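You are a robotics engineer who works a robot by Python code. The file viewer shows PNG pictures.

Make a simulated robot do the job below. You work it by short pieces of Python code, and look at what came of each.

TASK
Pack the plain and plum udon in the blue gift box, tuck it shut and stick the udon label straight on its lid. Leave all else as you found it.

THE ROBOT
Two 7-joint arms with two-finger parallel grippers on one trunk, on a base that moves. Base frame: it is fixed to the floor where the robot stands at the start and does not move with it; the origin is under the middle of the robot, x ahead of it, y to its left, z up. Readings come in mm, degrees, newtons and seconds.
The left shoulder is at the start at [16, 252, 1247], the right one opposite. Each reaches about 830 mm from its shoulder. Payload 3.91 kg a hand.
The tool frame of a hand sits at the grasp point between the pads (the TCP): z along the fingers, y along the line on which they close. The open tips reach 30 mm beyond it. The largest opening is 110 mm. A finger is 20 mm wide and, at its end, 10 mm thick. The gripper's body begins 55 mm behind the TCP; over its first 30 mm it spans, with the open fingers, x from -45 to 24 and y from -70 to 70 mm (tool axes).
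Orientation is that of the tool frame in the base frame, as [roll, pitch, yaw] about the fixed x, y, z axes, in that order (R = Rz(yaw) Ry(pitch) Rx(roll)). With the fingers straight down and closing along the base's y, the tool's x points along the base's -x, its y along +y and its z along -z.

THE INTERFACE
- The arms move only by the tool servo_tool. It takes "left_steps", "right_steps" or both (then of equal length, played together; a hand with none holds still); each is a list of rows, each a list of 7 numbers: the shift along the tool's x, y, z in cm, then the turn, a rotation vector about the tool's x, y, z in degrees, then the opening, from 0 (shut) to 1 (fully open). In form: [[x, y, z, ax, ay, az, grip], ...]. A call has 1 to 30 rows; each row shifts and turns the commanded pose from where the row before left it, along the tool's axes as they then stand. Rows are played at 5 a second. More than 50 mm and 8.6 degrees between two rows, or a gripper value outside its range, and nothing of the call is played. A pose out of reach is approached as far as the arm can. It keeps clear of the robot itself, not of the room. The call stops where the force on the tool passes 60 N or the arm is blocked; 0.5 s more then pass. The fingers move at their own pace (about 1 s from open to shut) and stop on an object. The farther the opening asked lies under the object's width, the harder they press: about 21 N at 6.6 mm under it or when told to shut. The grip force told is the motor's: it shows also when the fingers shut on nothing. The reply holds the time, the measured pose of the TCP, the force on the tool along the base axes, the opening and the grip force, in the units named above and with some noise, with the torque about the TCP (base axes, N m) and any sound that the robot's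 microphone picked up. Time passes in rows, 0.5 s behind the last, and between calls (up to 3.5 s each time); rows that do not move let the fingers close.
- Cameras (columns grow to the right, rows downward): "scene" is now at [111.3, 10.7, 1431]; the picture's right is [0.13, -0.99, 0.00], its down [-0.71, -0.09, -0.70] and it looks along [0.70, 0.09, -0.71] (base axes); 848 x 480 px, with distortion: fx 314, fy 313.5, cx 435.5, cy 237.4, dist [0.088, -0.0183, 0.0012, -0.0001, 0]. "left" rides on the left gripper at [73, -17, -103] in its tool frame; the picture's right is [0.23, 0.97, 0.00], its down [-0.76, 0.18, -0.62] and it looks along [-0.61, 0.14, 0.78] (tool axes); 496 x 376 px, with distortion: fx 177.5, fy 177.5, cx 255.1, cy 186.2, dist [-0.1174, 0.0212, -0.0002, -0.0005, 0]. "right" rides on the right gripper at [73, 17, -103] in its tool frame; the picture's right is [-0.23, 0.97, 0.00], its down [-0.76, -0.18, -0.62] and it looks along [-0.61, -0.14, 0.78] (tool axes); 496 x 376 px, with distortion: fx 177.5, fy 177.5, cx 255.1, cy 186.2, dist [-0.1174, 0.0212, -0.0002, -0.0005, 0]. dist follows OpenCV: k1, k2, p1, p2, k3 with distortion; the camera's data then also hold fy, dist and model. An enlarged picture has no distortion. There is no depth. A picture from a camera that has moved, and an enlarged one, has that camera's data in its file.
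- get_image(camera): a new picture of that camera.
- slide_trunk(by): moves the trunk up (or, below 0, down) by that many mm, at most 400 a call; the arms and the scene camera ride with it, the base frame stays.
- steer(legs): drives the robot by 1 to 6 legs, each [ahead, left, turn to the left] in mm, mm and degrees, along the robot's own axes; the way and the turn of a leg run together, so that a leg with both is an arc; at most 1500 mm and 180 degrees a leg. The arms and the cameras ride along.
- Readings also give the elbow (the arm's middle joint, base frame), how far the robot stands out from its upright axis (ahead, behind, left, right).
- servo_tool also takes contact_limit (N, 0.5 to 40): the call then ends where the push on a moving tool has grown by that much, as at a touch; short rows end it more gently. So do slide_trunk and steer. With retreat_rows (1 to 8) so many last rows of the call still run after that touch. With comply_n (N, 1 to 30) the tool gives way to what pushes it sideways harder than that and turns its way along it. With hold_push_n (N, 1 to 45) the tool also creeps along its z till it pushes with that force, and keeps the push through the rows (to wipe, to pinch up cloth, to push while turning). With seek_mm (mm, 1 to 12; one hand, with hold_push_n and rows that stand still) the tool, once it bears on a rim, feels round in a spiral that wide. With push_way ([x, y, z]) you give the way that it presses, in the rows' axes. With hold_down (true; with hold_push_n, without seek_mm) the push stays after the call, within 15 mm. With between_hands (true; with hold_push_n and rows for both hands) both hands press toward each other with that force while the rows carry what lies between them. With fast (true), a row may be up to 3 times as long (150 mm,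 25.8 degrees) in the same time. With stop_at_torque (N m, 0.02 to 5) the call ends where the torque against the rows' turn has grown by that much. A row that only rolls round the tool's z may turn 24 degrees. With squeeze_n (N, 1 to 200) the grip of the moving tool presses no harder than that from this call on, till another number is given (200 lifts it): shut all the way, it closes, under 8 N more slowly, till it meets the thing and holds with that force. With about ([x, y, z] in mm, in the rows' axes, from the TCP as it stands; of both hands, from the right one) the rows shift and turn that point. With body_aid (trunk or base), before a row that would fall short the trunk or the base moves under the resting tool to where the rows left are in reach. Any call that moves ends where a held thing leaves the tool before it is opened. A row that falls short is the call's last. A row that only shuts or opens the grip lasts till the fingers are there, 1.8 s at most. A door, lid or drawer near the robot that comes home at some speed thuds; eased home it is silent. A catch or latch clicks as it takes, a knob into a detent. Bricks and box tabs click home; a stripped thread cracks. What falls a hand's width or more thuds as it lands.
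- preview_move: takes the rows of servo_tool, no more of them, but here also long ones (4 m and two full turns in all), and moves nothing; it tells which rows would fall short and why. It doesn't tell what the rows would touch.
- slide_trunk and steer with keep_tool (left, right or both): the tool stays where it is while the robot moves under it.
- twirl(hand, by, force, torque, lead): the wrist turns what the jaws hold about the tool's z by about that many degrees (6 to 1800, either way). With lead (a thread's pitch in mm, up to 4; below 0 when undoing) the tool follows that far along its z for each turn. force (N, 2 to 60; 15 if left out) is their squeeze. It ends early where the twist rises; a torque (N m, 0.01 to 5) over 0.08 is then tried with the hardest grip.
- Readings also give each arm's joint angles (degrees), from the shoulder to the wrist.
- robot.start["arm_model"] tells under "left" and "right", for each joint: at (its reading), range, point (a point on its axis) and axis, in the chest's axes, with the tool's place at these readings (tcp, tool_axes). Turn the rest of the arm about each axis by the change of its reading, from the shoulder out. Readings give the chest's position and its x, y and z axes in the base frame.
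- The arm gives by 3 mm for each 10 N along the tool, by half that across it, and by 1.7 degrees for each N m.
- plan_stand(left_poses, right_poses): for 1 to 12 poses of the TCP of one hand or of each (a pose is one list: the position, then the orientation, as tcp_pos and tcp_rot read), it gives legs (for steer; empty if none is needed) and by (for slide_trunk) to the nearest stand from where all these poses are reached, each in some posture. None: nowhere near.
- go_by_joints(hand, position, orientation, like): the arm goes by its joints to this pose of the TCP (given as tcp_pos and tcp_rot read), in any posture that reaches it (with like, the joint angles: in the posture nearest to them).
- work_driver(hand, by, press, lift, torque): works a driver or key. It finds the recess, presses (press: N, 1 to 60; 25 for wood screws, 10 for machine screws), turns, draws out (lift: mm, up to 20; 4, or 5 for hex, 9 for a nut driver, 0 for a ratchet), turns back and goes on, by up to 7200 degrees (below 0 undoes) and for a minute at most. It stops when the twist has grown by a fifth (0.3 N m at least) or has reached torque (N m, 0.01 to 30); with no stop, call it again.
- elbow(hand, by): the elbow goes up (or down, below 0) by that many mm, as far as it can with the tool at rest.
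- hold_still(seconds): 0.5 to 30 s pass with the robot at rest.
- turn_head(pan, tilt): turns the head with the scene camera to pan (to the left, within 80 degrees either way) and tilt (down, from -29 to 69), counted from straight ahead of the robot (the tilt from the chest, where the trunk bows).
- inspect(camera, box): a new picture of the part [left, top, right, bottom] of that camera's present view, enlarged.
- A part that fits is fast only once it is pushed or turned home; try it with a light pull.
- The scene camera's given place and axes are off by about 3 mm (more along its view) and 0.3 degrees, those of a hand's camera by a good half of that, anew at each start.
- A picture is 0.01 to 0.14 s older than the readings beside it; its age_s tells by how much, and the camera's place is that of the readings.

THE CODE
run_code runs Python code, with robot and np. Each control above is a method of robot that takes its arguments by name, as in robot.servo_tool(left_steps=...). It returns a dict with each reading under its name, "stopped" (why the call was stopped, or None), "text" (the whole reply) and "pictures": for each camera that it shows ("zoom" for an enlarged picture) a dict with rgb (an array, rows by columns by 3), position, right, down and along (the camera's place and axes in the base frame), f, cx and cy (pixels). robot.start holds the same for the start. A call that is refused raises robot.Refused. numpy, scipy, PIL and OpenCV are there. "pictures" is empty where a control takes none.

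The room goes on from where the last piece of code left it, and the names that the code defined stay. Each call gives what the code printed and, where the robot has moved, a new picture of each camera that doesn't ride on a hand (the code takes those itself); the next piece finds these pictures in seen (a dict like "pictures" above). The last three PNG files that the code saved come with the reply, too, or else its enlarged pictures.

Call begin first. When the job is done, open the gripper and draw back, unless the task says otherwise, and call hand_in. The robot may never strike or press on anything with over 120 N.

Request:
begin()

```text
The code runs in /workdir/runs/start0.
clock: 0.0
left_tcp_pos: [441.8, 197.4, 1183.1]
left_tcp_rot: [-179.9, -0.1, -179.9]
left_ft_force: [0.0, -0.6, -0.3]
left_ft_torque: [0.05, 0.0, 0.0]
left_width: 110.2
left_finger_force: 0.0
left_joint angles: [105.2, 40.5, -74.2, 102.3, 97.7, -107.5, 63.5]
left_elbow: [285.5, 445.3, 1277.6]
right_tcp_pos: [339.4, -135.8, 1126.2]
right_tcp_rot: [-180.0, 0.1, 180.0]
right_ft_force: [0.5, 0.8, 0.9]
right_ft_torque: [0.03, 0.01, -0.03]
right_width: 110.0
right_finger_force: 0.0
right_joint angles: [159.7, 16.7, -143.9, 124.7, 135.9, -46.4, 60.2]
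right_elbow: [203.2, -331.3, 1513.1]
trunk travel left (down, up): [-500.0, 14.0]
robot x, y, heading: [-1.3, 0.5, -0.0]
stands out: [492.0, 280.0, 519.0, 402.0]
chest position: [-3.2, 0.9, 1251.9]
chest axes: [[0.9828, 0.0, -0.1848], [0.0, 1.0, 0.0], [0.1848, 0.0, 0.9828]]
head pan, tilt: [7.6, 45.4]
at 0 s; pictures: scene
```

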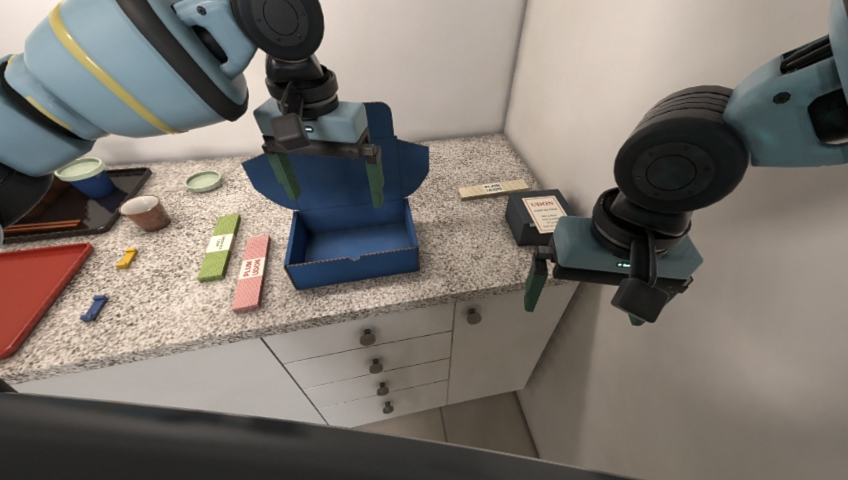

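```python
print(robot.start.keys())
print(robot.start['arm_model'])
p=robot.start['pictures']['scene']
print({k:v for k,v in p.items() if k!='rgb'})
from PIL import Image
def save(pic,name,scale=1):
    im=Image.fromarray(pic['rgb'] if isinstance(pic,dict) else pic)
    if scale!=1: im=im.resize((int(im.width*scale),int(im.height*scale)),Image.LANCZOS)
    im.save(name)
z1=robot.inspect(camera='scene',box=[230,90,450,310]); save(z1['pictures']['zoom'],'a.png')
z2=robot.inspect(camera='scene',box=[440,160,600,270]); save(z2['pictures']['zoom'],'b.png')
z3=robot.inspect(camera='scene',box=[170,195,310,325]); save(z3['pictures']['zoom'],'c.png')
print({k:v for k,v in z3['pictures']['zoom'].items() if k!='rgb'}, z3['pictures']['zoom']['rgb'].shape)
print(z3['text'])
```

```text
dict_keys(['stopped', 'text', 'clock', 'left_tcp_pos', 'left_tcp_rot', 'left_ft_force', 'left_ft_torque', 'left_width', 'left_finger_force', 'left_joint angles', 'left_elbow', 'right_tcp_pos', 'right_tcp_rot', 'right_ft_force', 'right_ft_torque', 'right_width', 'right_finger_force', 'right_joint angles', 'right_elbow', 'trunk travel left (down, up)', 'robot x, y, heading', 'stands out', 'chest position', 'chest axes', 'head pan, tilt', 'pictures', 'arm_model'])
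{'left': {'at': [105.18, 40.5, -74.17, 102.32, 97.74, -107.49, 63.47], 'range': [[-66.0, 170.0], [-23.0, 147.0], [-147.0, 147.0], [2.0, 144.0], [-164.0, 164.0], [-115.0, 115.0], [-172.0, 172.0]], 'point': [[20.0, 182.0, 0.0], [20.0, 252.0, 0.0], [93.3, 316.8, 19.9], [280.2, 446.2, 79.0], [340.8, 376.7, 124.4], [416.6, 198.5, 202.7], [426.7, 198.4, 148.6]], 'axis': [[0.0, -1.0, 0.0], [-0.2618, 0.0, 0.9651], [-0.7338, -0.6495, -0.199], [0.4229, -0.2075, -0.8821], [-0.3629, 0.8532, -0.3746], [-0.8798, -0.4462, -0.1641], [-0.1839, 0.001, 0.9829]], 'slides': [False, False, False, False, False, False, False], 'tcp': [451.5, 198.3, 15.9], 'tool_axes': [[-0.9829, 0.0006, -0.1839], [0.0008, 1.0, -0.0009], [0.1839, -0.001, -0.9829]]}, 'right': {'at': [159.71, 16.75, -143.92, 124.69, 135.9, -46.4, 60.19], 'range': [[-66.0, 170.0], [-23.0, 147.0], [-147.0, 147.0], [2.0, 144.0], [-164.0, 164.0], [-115.0, 115.0], [-172.0, 172.0]], 'point': [[20.0, -182.0, 0.0], [20.0, -252.0, 0.0], [53.2, -280.8, 89.7], [155.0, -331.0, 295.3], [224.6, -266.8, 255.3], [325.4, -135.6, 127.7], [335.7, -135.7, 73.7]], 'axis': [[0.0, -1.0, 0.0], [0.9379, 0.0, -0.3469], [0.3321, -0.2882, 0.8981], [-0.4716, 0.7739, 0.4227], [0.4826, 0.6277, -0.6107], [0.8523, -0.4972, 0.1624], [0.1868, -0.0007, -0.9824]], 'slides': [False, False, False, False, False, False, False], 'tcp': [360.9, -135.8, -58.9], 'tool_axes': [[-0.9824, 0.0002, -0.1868], [0.0003, 1.0, -0.0007], [0.1868, -0.0007, -0.9824]]}}
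{'position': array([ 111.3,   10.7, 1431. ]), 'right': array([ 0.1315, -0.9913,  0.    ]), 'down': array([-0.7063, -0.0937, -0.7017]), 'along': array([ 0.6956,  0.0923, -0.7124]), 'f': 314.0, 'cx': 435.5, 'cy': 237.4, 'fy': 313.5, 'dist': array([ 0.088 , -0.0183,  0.0012, -0.0001,  0.    ]), 'model': 'radial', 'age_s': 0.093}
{'position': array([ 111.3,   10.7, 1431. ]), 'right': array([ 0.1315, -0.9913,  0.    ]), 'down': array([-0.7063, -0.0937, -0.7017]), 'along': array([ 0.6956,  0.0923, -0.7124]), 'f': 1183.3, 'cx': 1132.1, 'cy': 157.9, 'age_s': 0.093} (482, 848, 3)
3.77 times; it has an f, cx and cy of its own
at 0 s; pictures: a.png, b.png, c.png
```

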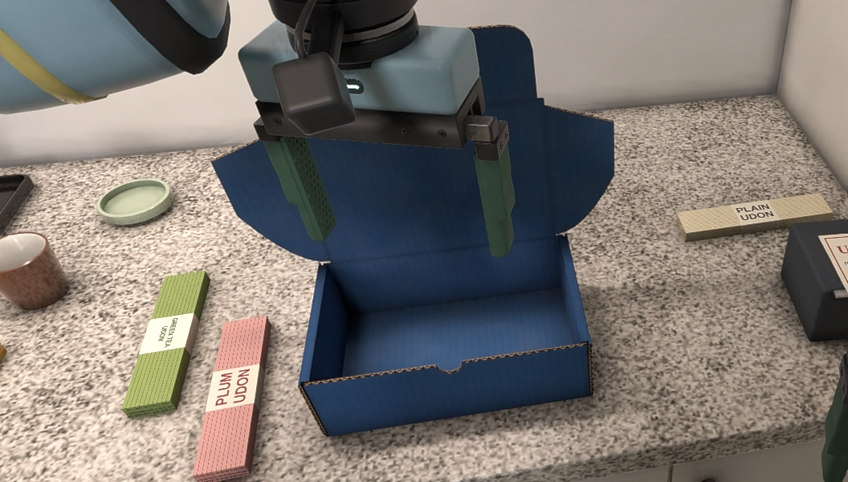

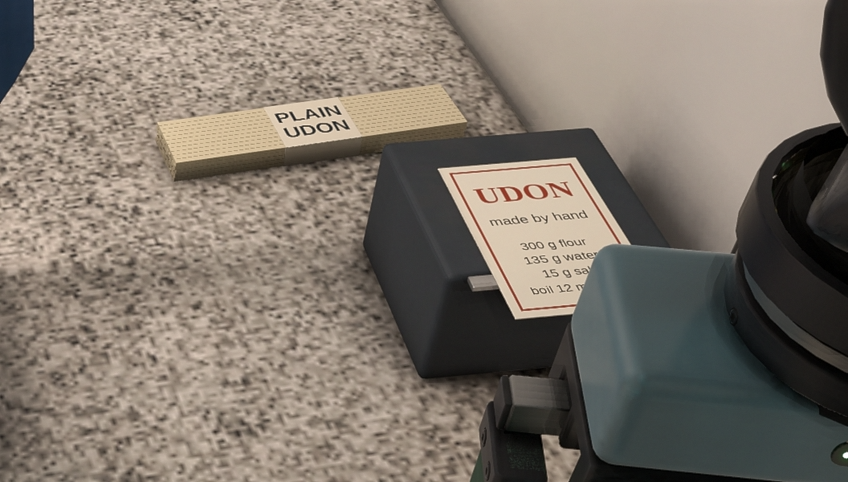

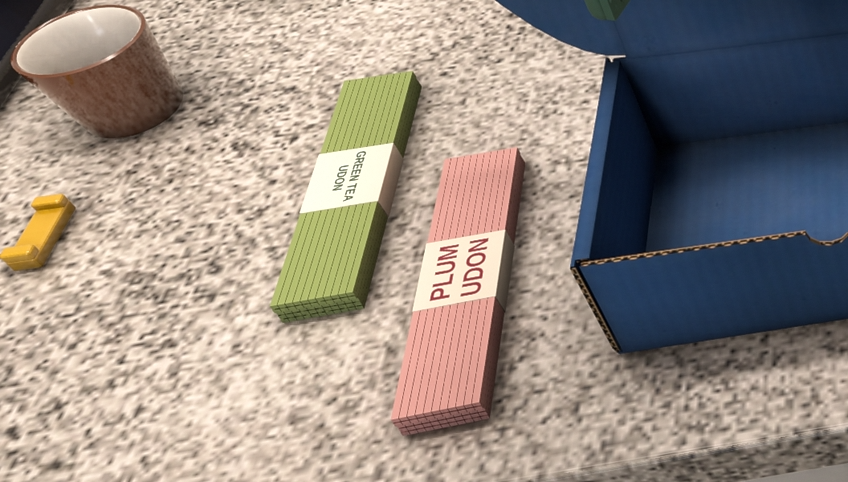

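```python
import cv2, json
from scipy.spatial.transform import Rotation as Rot
np.set_printoptions(precision=1,suppress=True,linewidth=160)
def Rof(rpy): return Rot.from_euler('xyz',rpy,degrees=True).as_matrix()
def rpy(R): return Rot.from_matrix(R).as_euler('xyz',degrees=True)
def Kd(p):
    K=np.array([[p['f'],0,p['cx']],[0,p.get('fy',p['f']),p['cy']],[0,0,1.]])
    d=np.array(p.get('dist',np.zeros(5)),float)
    return K,d
def camR(p): return np.stack([p['right'],p['down'],p['along']],1)
def ray(p,uv):
    K,d=Kd(p)
    n=cv2.undistortPointsIter(np.array([[uv]],float),K,d,None,None,(cv2.TERM_CRITERIA_COUNT|cv2.TERM_CRITERIA_EPS,100,1e-9))[0,0]
    v=camR(p)@np.array([n[0],n[1],1.]); return np.array(p['position'],float),v/np.linalg.norm(v)
def onz(p,uv,z):
    o,v=ray(p,uv); return o+v*(z-o[2])/v[2]
def proj(p,P):
    P=np.atleast_2d(np.array(P,float)); K,d=Kd(p)
    c=(P-p['position'])@camR(p)
    uv,_=cv2.projectPoints(c,np.zeros(3),np.zeros(3),K,d); return uv[:,0]
def tri(*obs):
    A=np.zeros((3,3));b=np.zeros(3);rs=[]
    for p,uv in obs:
        o,v=ray(p,uv);M=np.eye(3)-np.outer(v,v);A+=M;b+=M@o;rs.append((o,M))
    X=np.linalg.solve(A,b)
    return X,[round(float(np.linalg.norm(M@(X-o))),1) for o,M in rs]
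def shot(cam,name=None,scale=1):
    r=robot.get_image(camera=cam); p=r['pictures'][cam]
    if name: save(p,name,scale)
    return p
def zoom(cam,box,name=None):
    r=robot.inspect(camera=cam,box=[int(b) for b in box]); p=r['pictures']['zoom']
    if name: save(p,name)
    return p
S0=robot.start['pictures']['scene']; Z1=z1['pictures']['zoom'];Z2=z2['pictures']['zoom'];Z3=z3['pictures']['zoom']
L0=shot('left','a.png',2);R0=shot('right','b.png',2)
print({k:v for k,v in L0.items() if k!='rgb'})
print(robot.get_image(camera='scene').keys())
```

```text
{'position': array([ 371.2,  180.3, 1287.6]), 'right': array([-0.2,  1. , -0. ]), 'down': array([0.8, 0.2, 0.6]), 'along': array([ 0.6,  0.1, -0.8]), 'f': 177.5, 'cx': 255.1, 'cy': 186.2, 'fy': 177.5, 'dist': array([-0.1,  0. , -0. , -0. ,  0. ]), 'model': 'radial', 'age_s': 0.077}
dict_keys(['stopped', 'text', 'taken', 'pictures'])
at 0 s; pictures: a.png, b.png
```

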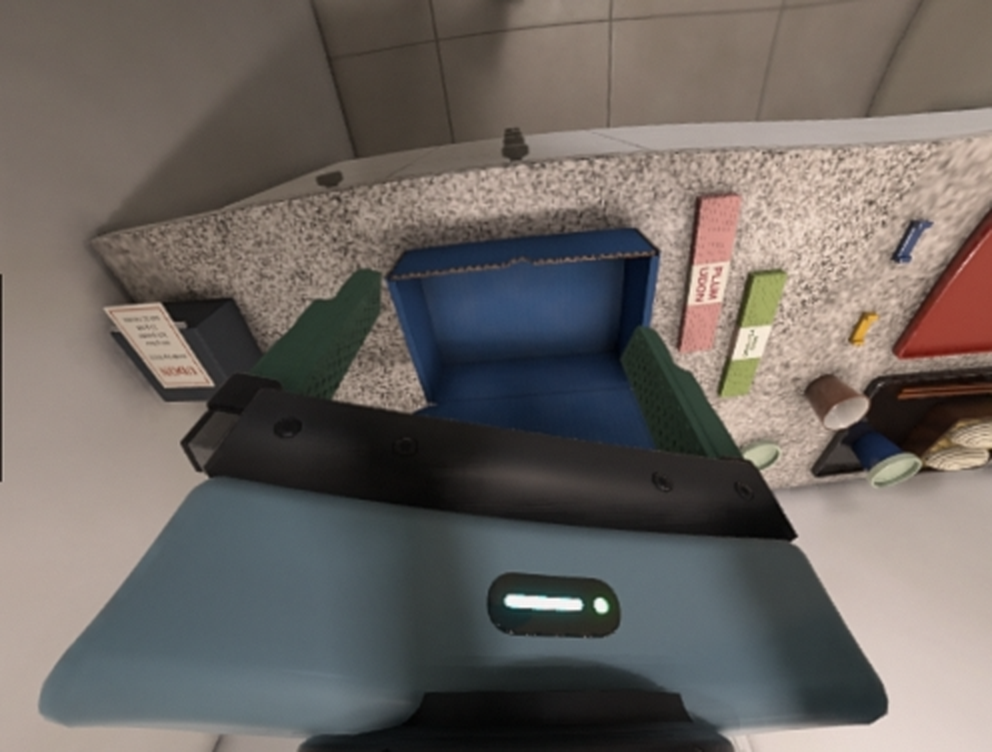

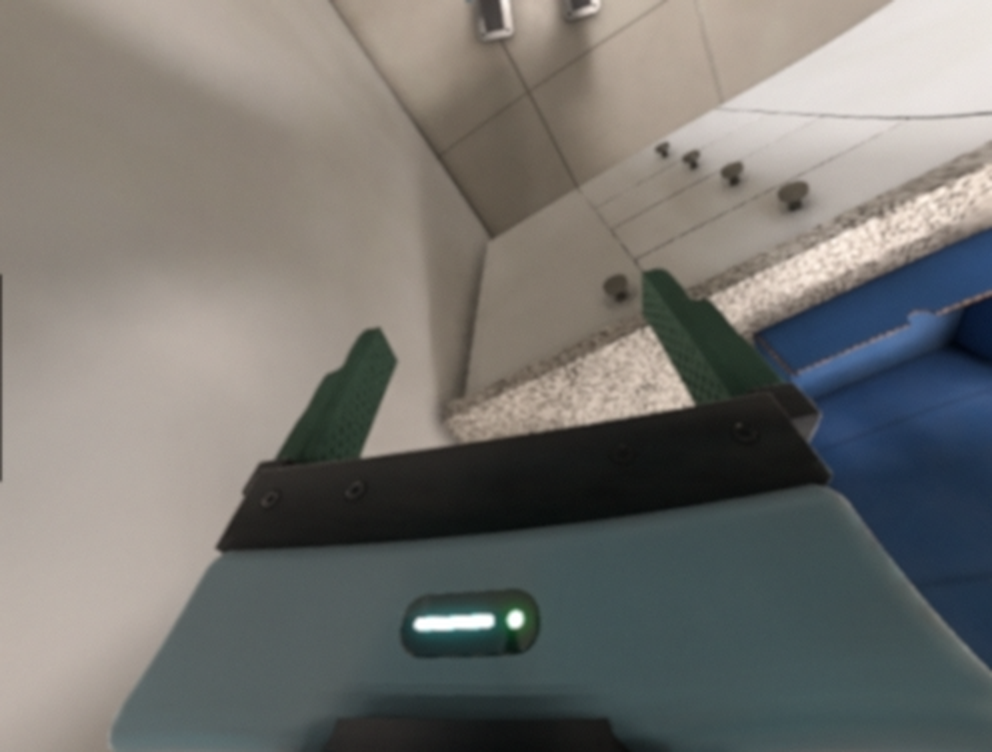

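```python
LZ1=zoom('left',[180,95,345,220],'a.png')
LZ2=zoom('left',[320,85,420,210],'b.png')
LZ3=zoom('left',[40,130,150,215],'c.png')
print(LZ1['rgb'].shape)
```

```text
(375, 496, 3)
at 0 s; pictures: a.png, b.png, c.png
```

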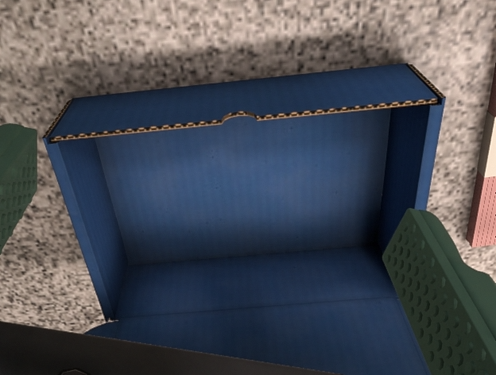

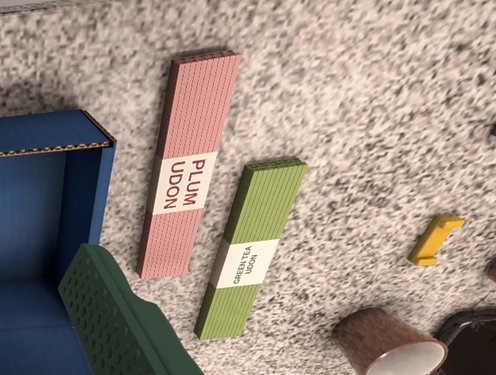

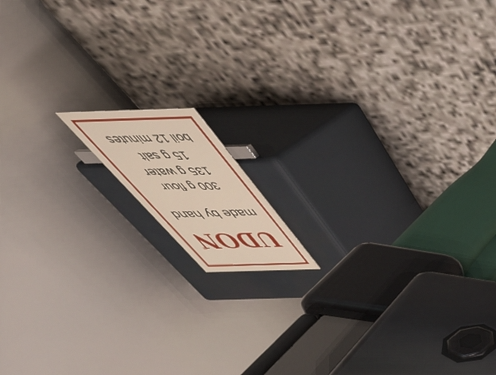

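```python
print('plum FL',tri((Z3,(445,158)),(LZ2,(187,274))))
print('plum FR',tri((Z3,(519,148)),(LZ2,(141,278))))
print('plum NR',tri((Z3,(486,403)),(LZ2,(179,63))))
print('plum NL',tri((Z3,(391,421)),(LZ2,(241,55))))
print('plum NRb',tri((Z3,(490,416)),(LZ2,(172,59))))
print('green NL',tri((Z3,(272,306)),(LZ2,(308,164))))
print('green FR',tri((Z3,(415,71)),(LZ2,(199,339))))
print('box front top L',tri((Z1,(301,385)),(LZ1,(443,100))))
print('box front top R',tri((Z1,(589,343)),(LZ1,(46,141))))
print('box front bot L',tri((Z1,(326,435)),(LZ1,(409,65))))
print('box front bot R',tri((Z1,(592,395)),(LZ1,(72,99))))
print('box back top R',tri((Z1,(565,235)),(LZ1,(107,319))))
print('label TL',tri((Z2,(438,168)),(LZ3,(320,268))))
print('label TR',tri((Z2,(577,157)),(LZ3,(204,271))))
print('label BL',tri((Z2,(515,319)),(LZ3,(194,108))))
print('bar L',tri((Z2,(469,279)),(LZ3,(255,156))))
```

```text
plum FL (array([561. , 497.4, 914.1]), [1.6, 1.6])
plum FR (array([577.1, 458.4, 911.7]), [1.4, 1.4])
plum NR (array([397.7, 381.6, 916.4]), [2.1, 2.1])
plum NL (array([382.8, 424.1, 914.3]), [1.2, 1.2])
plum NRb (array([397. , 382.5, 905. ]), [1.0, 1.0])
green NL (array([439.5, 526.1, 918.5]), [1.6, 1.6])
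green FR (array([633. , 558.8, 915.6]), [1.5, 1.5])
box front top L (array([447.4, 337.2, 972.5]), [1.5, 1.5])
box front top R (array([527. ,  99.4, 976.2]), [2.5, 2.5])
box front bot L (array([446.6, 336.9, 900.9]), [0.7, 0.7])
box front bot R (array([525. ,  99.1, 904.1]), [2.3, 2.3])
box back top R (array([677.1, 151.4, 976.1]), [2.8, 2.8])
label TL (array([ 703. , -110.4,  984. ]), [4.0, 4.0])
label TR (array([ 721. , -183. ,  985.3]), [4.4, 4.4])
label BL (array([ 594.1, -139.8,  983.6]), [4.1, 4.1])
bar L (array([ 621. , -121. ,  981.9]), [4.1, 4.1])
at 0 s; pictures: none, as the robot has not moved
```

```python
for n,uv in dict(edgeL=(10,378),edgeM=(262,332),edgeM2=(450,298),edgeR=(560,279),backR=(503,133),backM=(240,156),backL=(110,165),wallR=(535,185)).items():
    print(n,onz(S0,uv,902))
for n,uv in dict(plainFL=(157,122),plainFR=(441,84),plainNR=(467,121),plainNL=(174,164)).items():
    print(n,onz(Z2,uv,915))
for n,uv in dict(blkTFL=(385,145),blkTFR=(594,128),blkTNL=(440,268)).items():
    print(n,onz(Z2,uv,980))
for n,uv in dict(blkBFL=(362,243),blkBNL=(421,377)).items():
    print(n,onz(Z2,uv,902))
print(robot.start['text'])
```

```text
edgeL [241.7 688.2 902. ]
edgeM [352.7 354.4 902. ]
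edgeM2 [464.4  28.6 902. ]
edgeR [ 542.1 -191.5  902. ]
backR [1161.8  -85.3  902. ]
backM [895.4 714.6 902. ]
backL [ 792.8 1025.3  902. ]
wallR [ 868.9 -169.5  902. ]
plainFL [810.4  43.3 915. ]
plainFR [ 874.9 -134.3  915. ]
plainNR [ 836.8 -148.   915. ]
plainNL [769.9  29.7 915. ]
blkTFL [718.  -83.1 980. ]
blkTFR [ 748.  -195.6  980. ]
blkTNL [ 623.3 -106.4  980. ]
blkBFL [727.6 -83.1 902. ]
blkBNL [ 624.5 -111.7  902. ]
clock: 0.0
left_tcp_pos: [441.8, 197.4, 1183.1]
left_tcp_rot: [-179.9, -0.1, -179.9]
left_ft_force: [0.0, -0.6, -0.3]
left_ft_torque: [0.05, 0.0, 0.0]
left_width: 110.2
left_finger_force: 0.0
left_joint angles: [105.2, 40.5, -74.2, 102.3, 97.7, -107.5, 63.5]
left_elbow: [285.5, 445.3, 1277.6]
right_tcp_pos: [339.4, -135.8, 1126.2]
right_tcp_rot: [-180.0, 0.1, 180.0]
right_ft_force: [0.5, 0.8, 0.9]
right_ft_torque: [0.03, 0.01, -0.03]
right_width: 110.0
right_finger_force: 0.0
right_joint angles: [159.7, 16.7, -143.9, 124.7, 135.9, -46.4, 60.2]
right_elbow: [203.2, -331.3, 1513.1]
trunk travel left (down, up): [-500.0, 14.0]
robot x, y, heading: [-1.3, 0.5, -0.0]
stands out: [492.0, 280.0, 519.0, 402.0]
chest position: [-3.2, 0.9, 1251.9]
chest axes: [[0.9828, 0.0, -0.1848], [0.0, 1.0, 0.0], [0.1848, 0.0, 0.9828]]
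head pan, tilt: [7.6, 45.4]
at 0 s; pictures: none, as the robot has not moved
```

```python
import time
TH=np.radians(18.85)
RW=np.array([[np.cos(TH),-np.sin(TH),0],[np.sin(TH),np.cos(TH),0],[0,0,1]])  # W->base
def toW(P): return np.array(P,float)@RW
def toB(P): return np.array(P,float)@RW.T
def picW(p):
    q=dict(p)
    for k in('position','right','down','along'): q[k]=toW(p[k])
    return q
def shot(cam,name=None,scale=1):
    r=robot.get_image(camera=cam); p=r['pictures'][cam]
    if name: save(p,name,scale)
    return picW(p)
def zoom(cam,box,name=None,scale=1):
    r=robot.inspect(camera=cam,box=[int(b) for b in box]); p=r['pictures']['zoom']
    if name: save(p,name,scale)
    return picW(p)
cur=robot.start
def upd(r):
    global cur
    cur=r; return r
def pose(h): return toW(cur[h+'_tcp_pos']), RW.T@Rof(cur[h+'_tcp_rot'])
def rep(hs=('left','right')):
    if isinstance(hs,str): hs=[hs]
    for h in hs:
        p,R=pose(h)
        print(h,'p',p,'z',np.round(R[:,2],2).tolist(),'y',np.round(R[:,1],2).tolist(),'F',toW(cur[h+'_ft_force']),'w',cur[h+'_width'],'gf',cur[h+'_finger_force'],'elb',toW(cur[h+'_elbow']),'q',np.round(cur[h+'_joint angles']).astype(int).tolist())
    if cur.get('stopped'): print('STOPPED:',cur['stopped'])
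    ex={k:v for k,v in cur.items() if k not in robot.start and k not in('pictures',)}
    if ex: print('extra',ex)
r=upd(robot.steer(legs=[[0,0,18.85],[0,50,0]]))
print(r['text']); rep()
r=upd(robot.turn_head(pan=0,tilt=42))
```

```text
clock: 2.8
left_tcp_pos: [339.4, 377.1, 1183.3]
left_tcp_rot: [179.9, 0.1, -161.4]
left_ft_force: [1.5, 0.1, 0.0]
left_ft_torque: [0.0, 0.07, 0.02]
left_width: 110.2
left_finger_force: 0.0
left_joint angles: [105.2, 40.5, -74.2, 102.3, 97.7, -107.5, 63.5]
left_elbow: [110.1, 558.8, 1275.4]
right_tcp_pos: [349.8, 27.1, 1126.5]
right_tcp_rot: [-180.0, 0.1, -161.2]
right_ft_force: [-0.1, -1.5, -0.8]
right_ft_torque: [0.0, 0.01, -0.01]
right_width: 110.0
right_finger_force: 0.1
right_joint angles: [159.7, 16.7, -143.9, 124.7, 135.9, -46.4, 60.2]
right_elbow: [282.7, -203.4, 1512.3]
trunk travel left (down, up): [-500.0, 14.0]
robot x, y, heading: [-14.5, 46.0, 18.8]
stands out: [492.0, 280.0, 519.0, 403.0]
chest position: [-20.0, 45.4, 1250.8]
chest axes: [[0.9305, 0.3164, -0.1848], [-0.3219, 0.9468, 0.0005], [0.1751, 0.059, 0.9828]]
head pan, tilt: [7.5, 45.4]
left p [ 443.   247.2 1183.3] z [0.0, 0.0, -1.0] y [0.0, 1.0, 0.0] F [ 1.5 -0.4  0. ] w 110.2 gf 0.0 elb [ 284.7  493.3 1275.4] q [105, 40, -74, 102, 98, -108, 64]
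right p [ 339.8  -87.4 1126.5] z [0.0, -0.0, -1.0] y [0.0, 1.0, -0.0] F [-0.6 -1.4 -0.8] w 110.0 gf 0.1 elb [ 201.8 -283.8 1512.3] q [160, 17, -144, 125, 136, -46, 60]
at 4 s; pictures: scene
```

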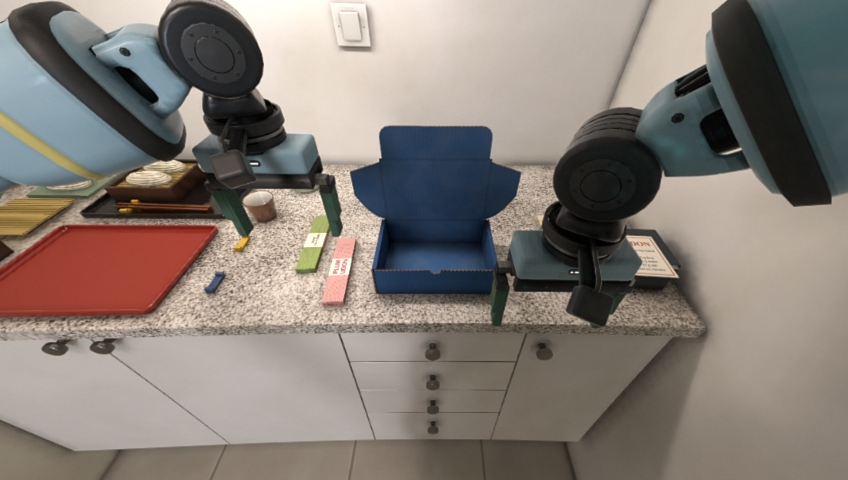

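```python
S1=shot('scene')
B1=zoom('scene',[340,115,530,305],'a.png',1.5)
B2=zoom('scene',[345,150,425,240],'b.png')
B3=zoom('scene',[455,150,535,240],'c.png')
print(S1['position'],S1['along'])
```

```text
[ 114.7   49.7 1435.9] [ 0.7  0.  -0.7]
at 4 s; pictures: a.png, b.png, c.png
```

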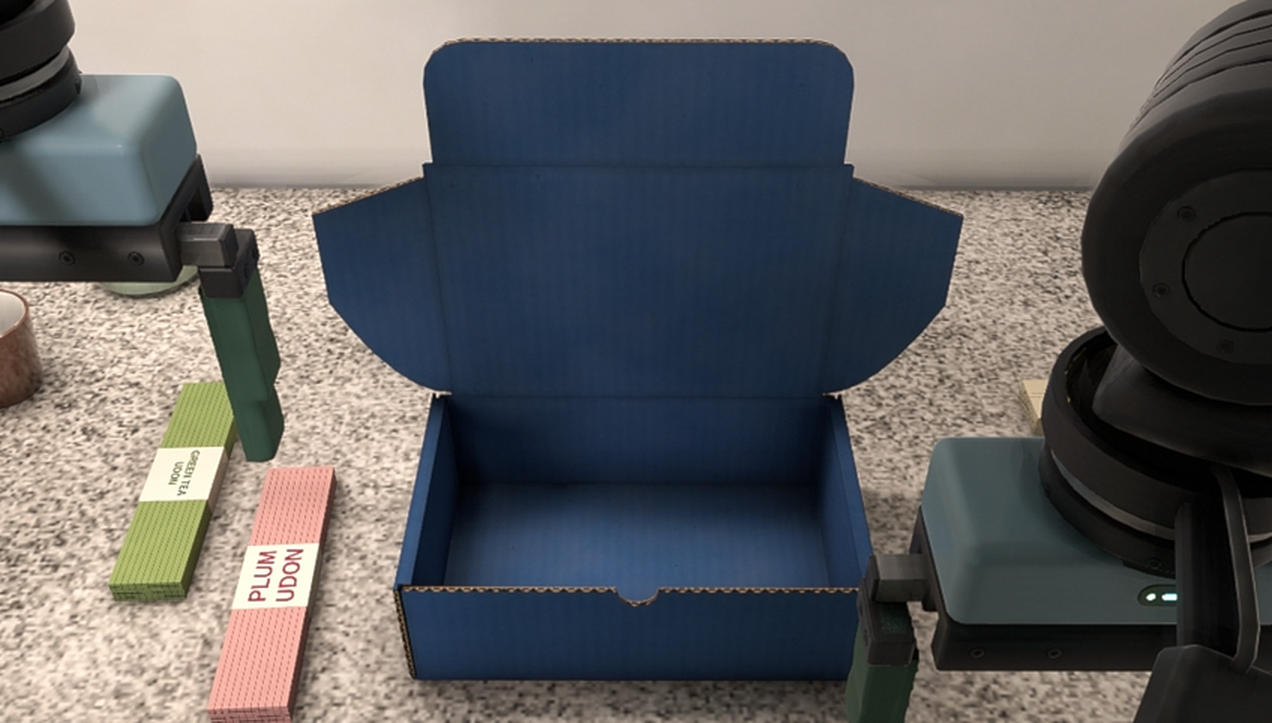

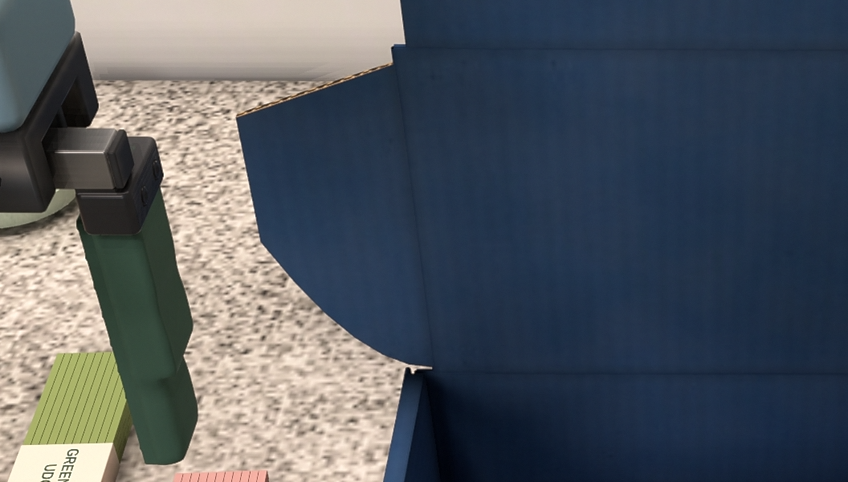

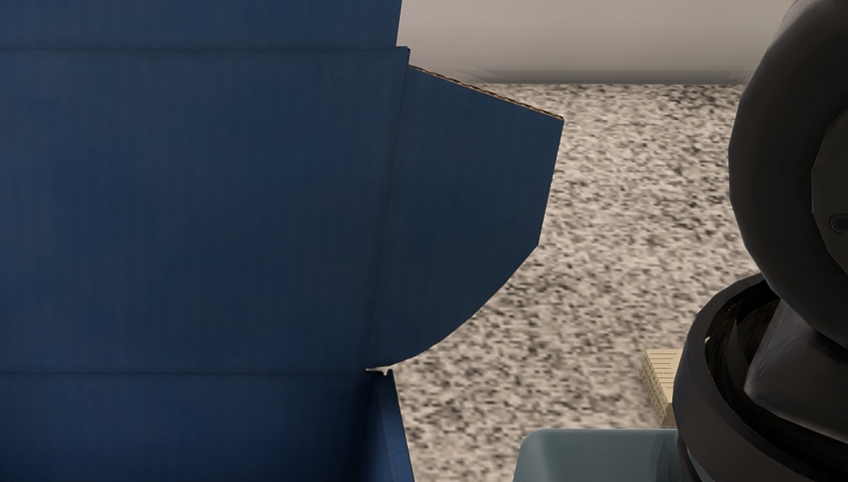

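```python
def Rzy(z,y):
    z=np.array(z,float);z/=np.linalg.norm(z);y=np.array(y,float);y=y-z*(y@z);y/=np.linalg.norm(y)
    return np.stack([np.cross(y,z),y,z],1)
def Rax(ax,deg):
    ax=np.array(ax,float);return Rot.from_rotvec(ax/np.linalg.norm(ax)*np.radians(deg)).as_matrix()
def Rdown(yaw=0): return Rax([0,0,1],yaw)@Rzy([0,0,-1],[0,1,0])
grip={'left':1.0,'right':1.0}
def rows_from(p0,R0,poses,gs):
    rows=[];p,R=p0,R0
    for (q,Q),g in zip(poses,gs):
        d=R.T@(q-p)/10; w=Rot.from_matrix(R.T@Q).as_rotvec(degrees=True)
        rows.append([*map(float,d),*map(float,w),float(g)]);p,R=q,Q
    return rows
def nsteps(p0,R0,p1,R1,step,ang):
    return max(1,int(np.ceil(max(np.linalg.norm(p1-p0)/step,np.degrees(Rot.from_matrix(R0.T@R1).magnitude())/ang))))
def interp(p0,R0,p1,R1,n):
    w=Rot.from_matrix(R0.T@R1).as_rotvec()
    return [(p0+(p1-p0)*t,R0@Rot.from_rotvec(w*t).as_matrix()) for t in np.arange(1,n+1)/n]
def plan(h,wps,step=30,ang=7):
    p,R=pose(h);out=[]
    for q,Q in wps:
        q=p if q is None else np.array(q,float);Q=R if Q is None else Q
        out+=interp(p,R,q,Q,nsteps(p,R,q,Q,step,ang));p,R=q,Q
    return out
def play(paths,gs=None,tail=0,quiet=False,**kw):
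    # paths: {hand:[(p,R)...]} equal length
    gs=gs or {}
    for h,g in gs.items(): grip[h]=g
    n=len(next(iter(paths.values())));i=0
    last={h:pose(h) for h in paths}
    paths={h:P+[P[-1]]*tail for h,P in paths.items()};n+=tail
    while i<n:
        a={}
        for h,P in paths.items():
            ch=P[i:i+30];a[h+'_steps']=rows_from(*last[h],ch,[grip[h]]*len(ch));last[h]=ch[-1]
        r=upd(robot.servo_tool(**a,**kw));i+=30
        if r['stopped']: break
    if not quiet: rep(list(paths))
    return r
def mv(h,p=None,R=None,g=None,step=30,ang=7,tail=0,**kw):
    return play({h:plan(h,[(p,R)],step,ang)},{h:g} if g is not None else None,tail,**kw)
def mvs(h,wps,g=None,step=30,ang=7,tail=0,**kw):
    return play({h:plan(h,wps,step,ang)},{h:g} if g is not None else None,tail,**kw)
def mv2(l,r_,gl=None,gr=None,step=30,ang=7,tail=0,**kw):
    T={}
    for h,(q,Q) in (('left',l),('right',r_)):
        p,R=pose(h);T[h]=(p,R,p if q is None else np.array(q,float),R if Q is None else Q)
    n=max(nsteps(*T[h],step,ang) for h in T)
    gs={h:g for h,g in(('left',gl),('right',gr)) if g is not None}
    return play({h:interp(*T[h],n) for h in T},gs,tail,**kw)
def setgrip(h,g,n=1,**kw):
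    grip[h]=g
    r=upd(robot.servo_tool(**{h+'_steps':[[0,0,0,0,0,0,g]]*n},**kw));rep(h);return r
def prev(h,wps):
    p,R=pose(h);P=[]
    for q,Q in wps:
        q=p if q is None else np.array(q,float);Q=R if Q is None else Q
        P.append((q,Q));p,R=q,Q
    r=robot.preview_move(**{h+'_steps':rows_from(*pose(h),P,[grip[h]]*len(P))});print(r['text']);return r
def PB(p,R): return [*map(float,toB(p)),*map(float,rpy(RW@R))]
r=upd(robot.turn_head(pan=0,tilt=69))
print(r['text'][-300:])
prev('left',[([596,262,1050],Rdown(4)),([596,262,935],None)])
prev('right',[([762,-315,1100],Rdown(-90)),([762,-315,935],None)])
print(robot.plan_stand(right_poses=[PB([762,-315,935],Rdown(-90))])['text'])
```

```text
7, -203.4, 1512.3]
trunk travel left (down, up): [-500.0, 14.0]
robot x, y, heading: [-14.6, 46.2, 18.8]
stands out: [492.0, 280.0, 519.0, 402.0]
chest position: [-19.4, 46.3, 1251.4]
chest axes: [[0.9305, 0.3163, -0.1848], [-0.3219, 0.9468, 0.0], [0.175, 0.0595, 0.9828]]
head pan, tilt: [0.1, 68.8]
every row is in reach
right hand would fall short: row 1, 2 (row 1: the arm is stretched; short by 122.0 mm and 22.0 degrees; no clear posture reaches the last pose from here; it does with the base 200.0 mm ahead and 0.0 to the left; with body_aid the robot looks for a place from which the rows are in reach)
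legs: [[225.0, 0.0, 0.0]]
by: -100.0
at 5 s; pictures: scene
```

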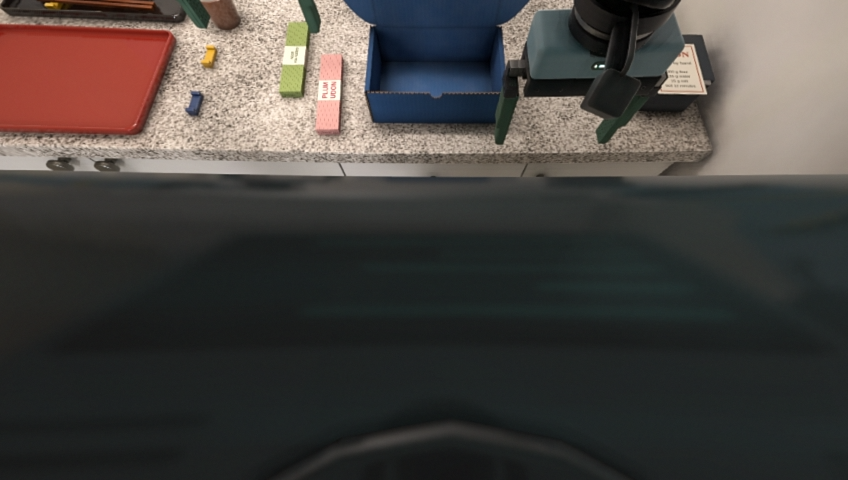

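```python
upd(robot.turn_head(pan=0,tilt=42))
p,R=pose('right')
mv('right',p+[0,0,0],Rax([0,1,0],35)@R)
Rb=shot('right','a.png',2)
print(Rb['position'],Rb['along'])
```

```text
right p [ 340.5  -85.9 1126.4] z [-0.57, 0.0, -0.82] y [-0.0, 1.0, 0.0] F [ 0.1  0.8 -0.4] w 110.0 gf 0.1 elb [ 287.1 -325.3 1394.5] q [132, 26, -126, 102, 146, -85, 54]
extra {"right joints allow a turn about the tool's z of": [130.0, -250.0]}
[ 338.6  -69.9 1253.1] [ 0.1 -0.1 -1. ]
at 8 s; pictures: scene, a.png
```

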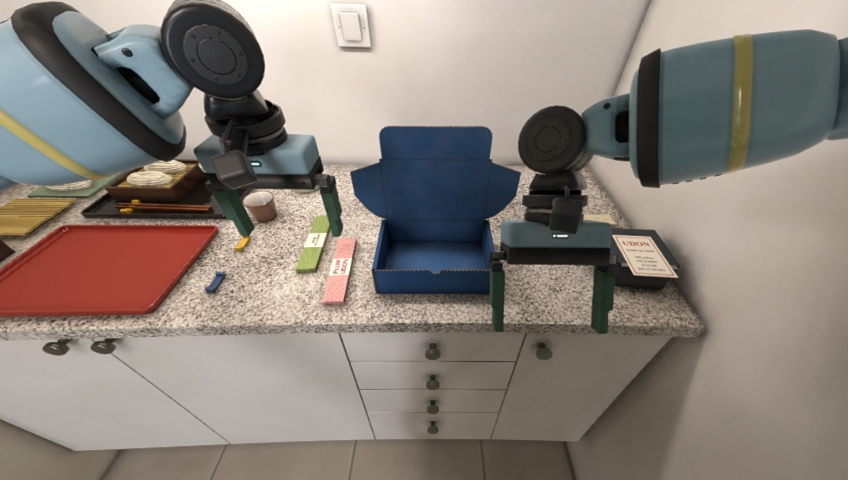

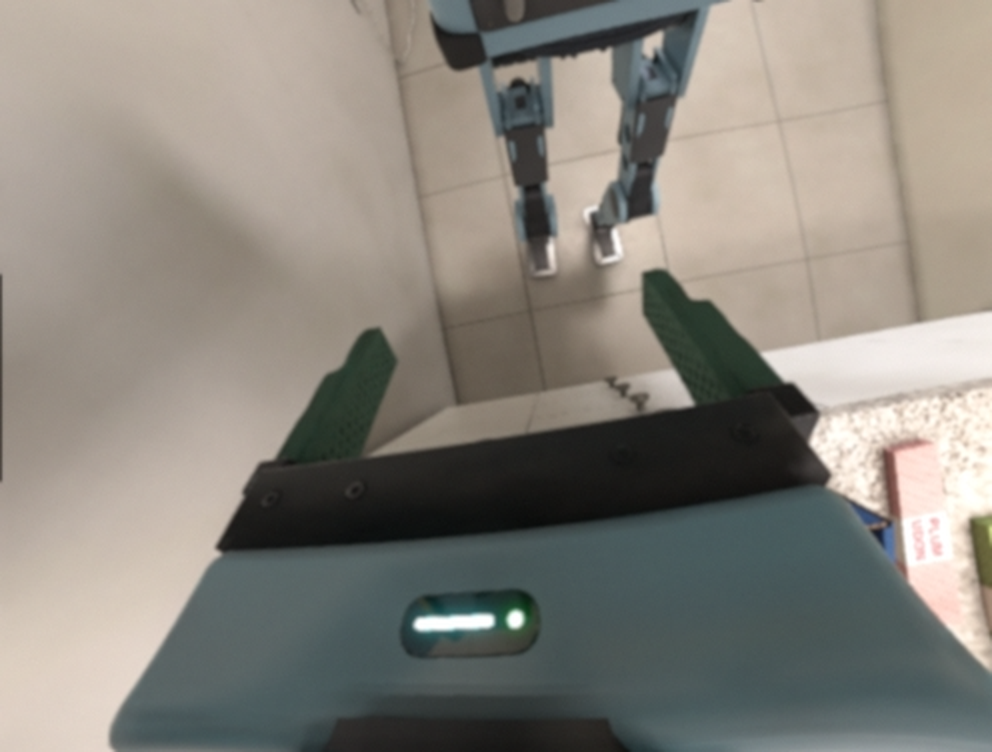

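```python
print('foot',onz(Rb,(542/2,276/2),20),onz(Rb,(608/2,265/2),20))
print('wall floor',onz(Rb,(456/2,404/2),0),onz(Rb,(420/2,196/2),0),onz(Rb,(400/2,76/2),0))
print('plinth',onz(Rb,(545/2,390/2),100))
S=picW(seen['scene'])
print('counter corner',onz(S,(706,328),902),'back',onz(S,(582,163),902),onz(S,(340,163),902))
AM=robot.start['arm_model']
def chest():
    A=np.array(cur['chest axes']).T
    return toW(cur['chest position']),RW.T@A
def fk(h,q,ch=None):
    m=AM[h];R=np.eye(3);t=np.zeros(3);pts=[]
    for i in range(7):
        pt=np.array(m['point'][i]);pts.append(R@pt+t)
        Ri=Rax(m['axis'][i],q[i]-m['at'][i])
        t=t+R@(pt-Ri@pt);R=R@Ri
    c,A=ch or chest()
    return c+A@(R@np.array(m['tcp'])+t),A@R@np.array(m['tool_axes']).T,np.array([c+A@x for x in pts])
for h in('left','right'):
    p,R,pts=fk(h,cur[h+'_joint angles']);print(p,pose(h)[0],np.round(R-pose(h)[1],3).tolist(),pts[3],toW(cur[h+'_elbow']))
print(cur['chest axes'],chest())
```

```text
foot [100.7 -72.1  20. ] [108.4 153.6  20. ]
wall floor [ 487.8 -464.7    0. ] [-289.4 -452.9    0. ] [-781.4 -450.8    0. ]
plinth [ 479.7 -129.1  100. ]
counter corner [ 457.4 -450.8  902. ] back [1082.  -442.1  902. ] [1085.8  375.   902. ]
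[ 442.2  246.8 1183.6] [ 443.2  248.4 1182.2] [[0.0, -0.001, -0.003], [-0.001, 0.0, -0.001], [0.003, -0.001, 0.0]] [ 284.7  495.2 1280.5] [ 285.   496.5 1278.4]
[ 339.3  -87.3 1127.2] [ 340.5  -85.9 1126.4] [[-0.001, 0.001, 0.001], [0.001, 0.0, 0.002], [-0.001, 0.001, -0.001]] [ 287.6 -327.4 1395.4] [ 287.1 -325.3 1394.5]
[[0.9313, 0.3166, -0.1803], [-0.3219, 0.9468, -0.0001], [0.1707, 0.0581, 0.9836]] (array([  -5.4,   49. , 1252.8]), array([[ 1. ,  0. ,  0.2],
       [-0. ,  1. , -0. ],
       [-0.2, -0. ,  1. ]]))
at 8 s; pictures: none, as the robot has not moved
```

```python
mv('right',[330,-100,1130],Rdown(0))
upd(robot.steer(legs=[[120,0,0]]));rep()
mv('left',[590,290,1080],Rdown(0))
L1=shot('left','a.png',2)
upd(robot.turn_head(pan=0,tilt=48))
```

```text
right p [ 329.5 -101.  1129.9] z [-0.01, -0.01, -1.0] y [0.0, 1.0, -0.01] F [-0.2 -0.8 -0.1] w 110.0 gf 0.1 elb [ 234.  -369.2 1434.9] q [145, 34, -125, 127, 117, -66, 76]
extra {"right joints allow a turn about the tool's z of": [110.0, -250.0]}
left p [ 560.4  246.9 1183.5] z [0.0, -0.0, -1.0] y [0.0, 1.0, -0.0] F [0.3 0.5 0.5] w 110.2 gf 0.0 elb [ 405.5  493.6 1276.4] q [105, 40, -74, 102, 98, -108, 63]
right p [ 445.2 -100.5 1132.1] z [-0.01, -0.01, -1.0] y [0.0, 1.0, -0.01] F [ 0.4  0.1 -0.5] w 110.0 gf 0.1 elb [ 350.1 -369.  1436.7] q [145, 34, -125, 127, 117, -66, 76]
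left p [ 589.3  289.  1079.9] z [-0.0, -0.0, -1.0] y [0.01, 1.0, -0.0] F [0.  0.3 0. ] w 110.2 gf 0.0 elb [ 388.1  519.7 1239.5] q [98, 46, -82, 100, 89, -96, 54]
extra {"left joints allow a turn about the tool's z of": [220.0, -110.0]}
at 14 s; pictures: scene, a.png
```

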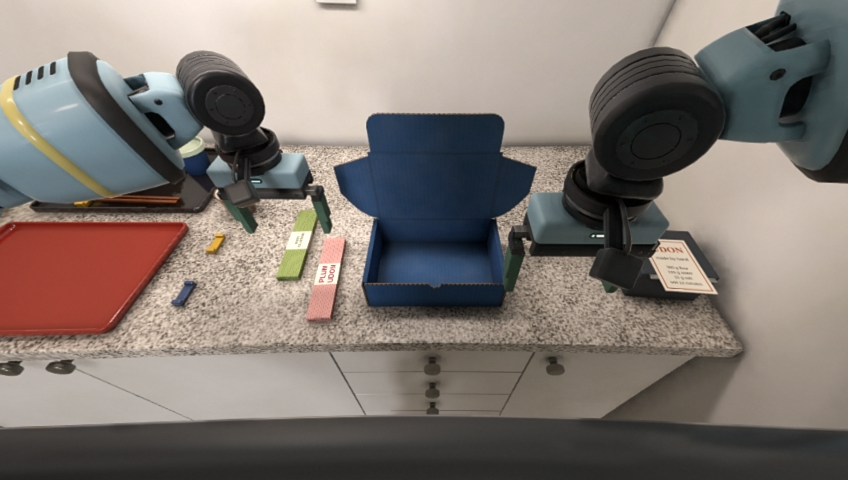

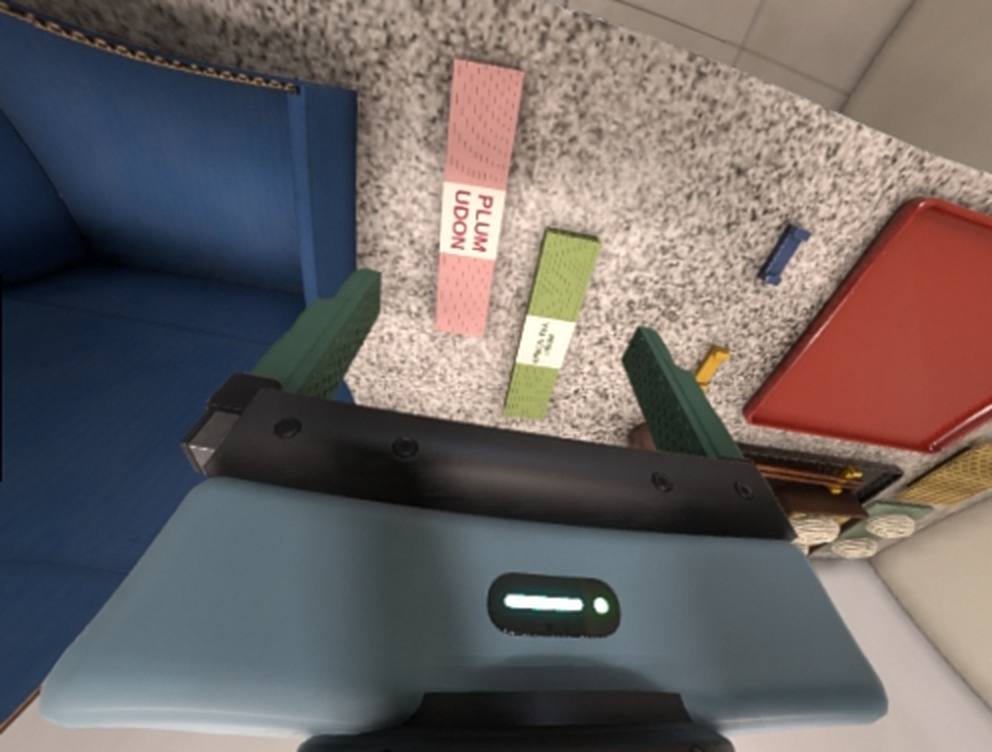

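```python
B4=zoom('scene',[320,100,550,320],'a.png',1.5)
L1z=zoom('left',[200,20,310,180],'c.png',2)
upd(robot.steer(legs=[[0,70,0]]));rep()
upd(robot.turn_head(pan=-8,tilt=48))
B5=zoom('scene',[310,100,540,320],'b.png',1.5)
print(cur['stands out'])
```

```text
left p [ 590.6  358.2 1080.9] z [0.0, 0.0, -1.0] y [0.01, 1.0, 0.0] F [-0.3 -0.6  0.3] w 110.2 gf 0.0 elb [ 385.9  587.2 1237.5] q [98, 46, -82, 100, 89, -96, 54]
right p [ 446.6  -33.6 1130. ] z [-0.01, -0.0, -1.0] y [0.0, 1.0, -0.0] F [ 0.7  0.1 -0.3] w 110.0 gf 0.3 elb [ 351.6 -298.8 1436.8] q [145, 34, -125, 127, 117, -66, 76]
[524.0, 280.0, 542.0, 495.0]
at 16 s; pictures: scene, a.png, c.png, b.png
```

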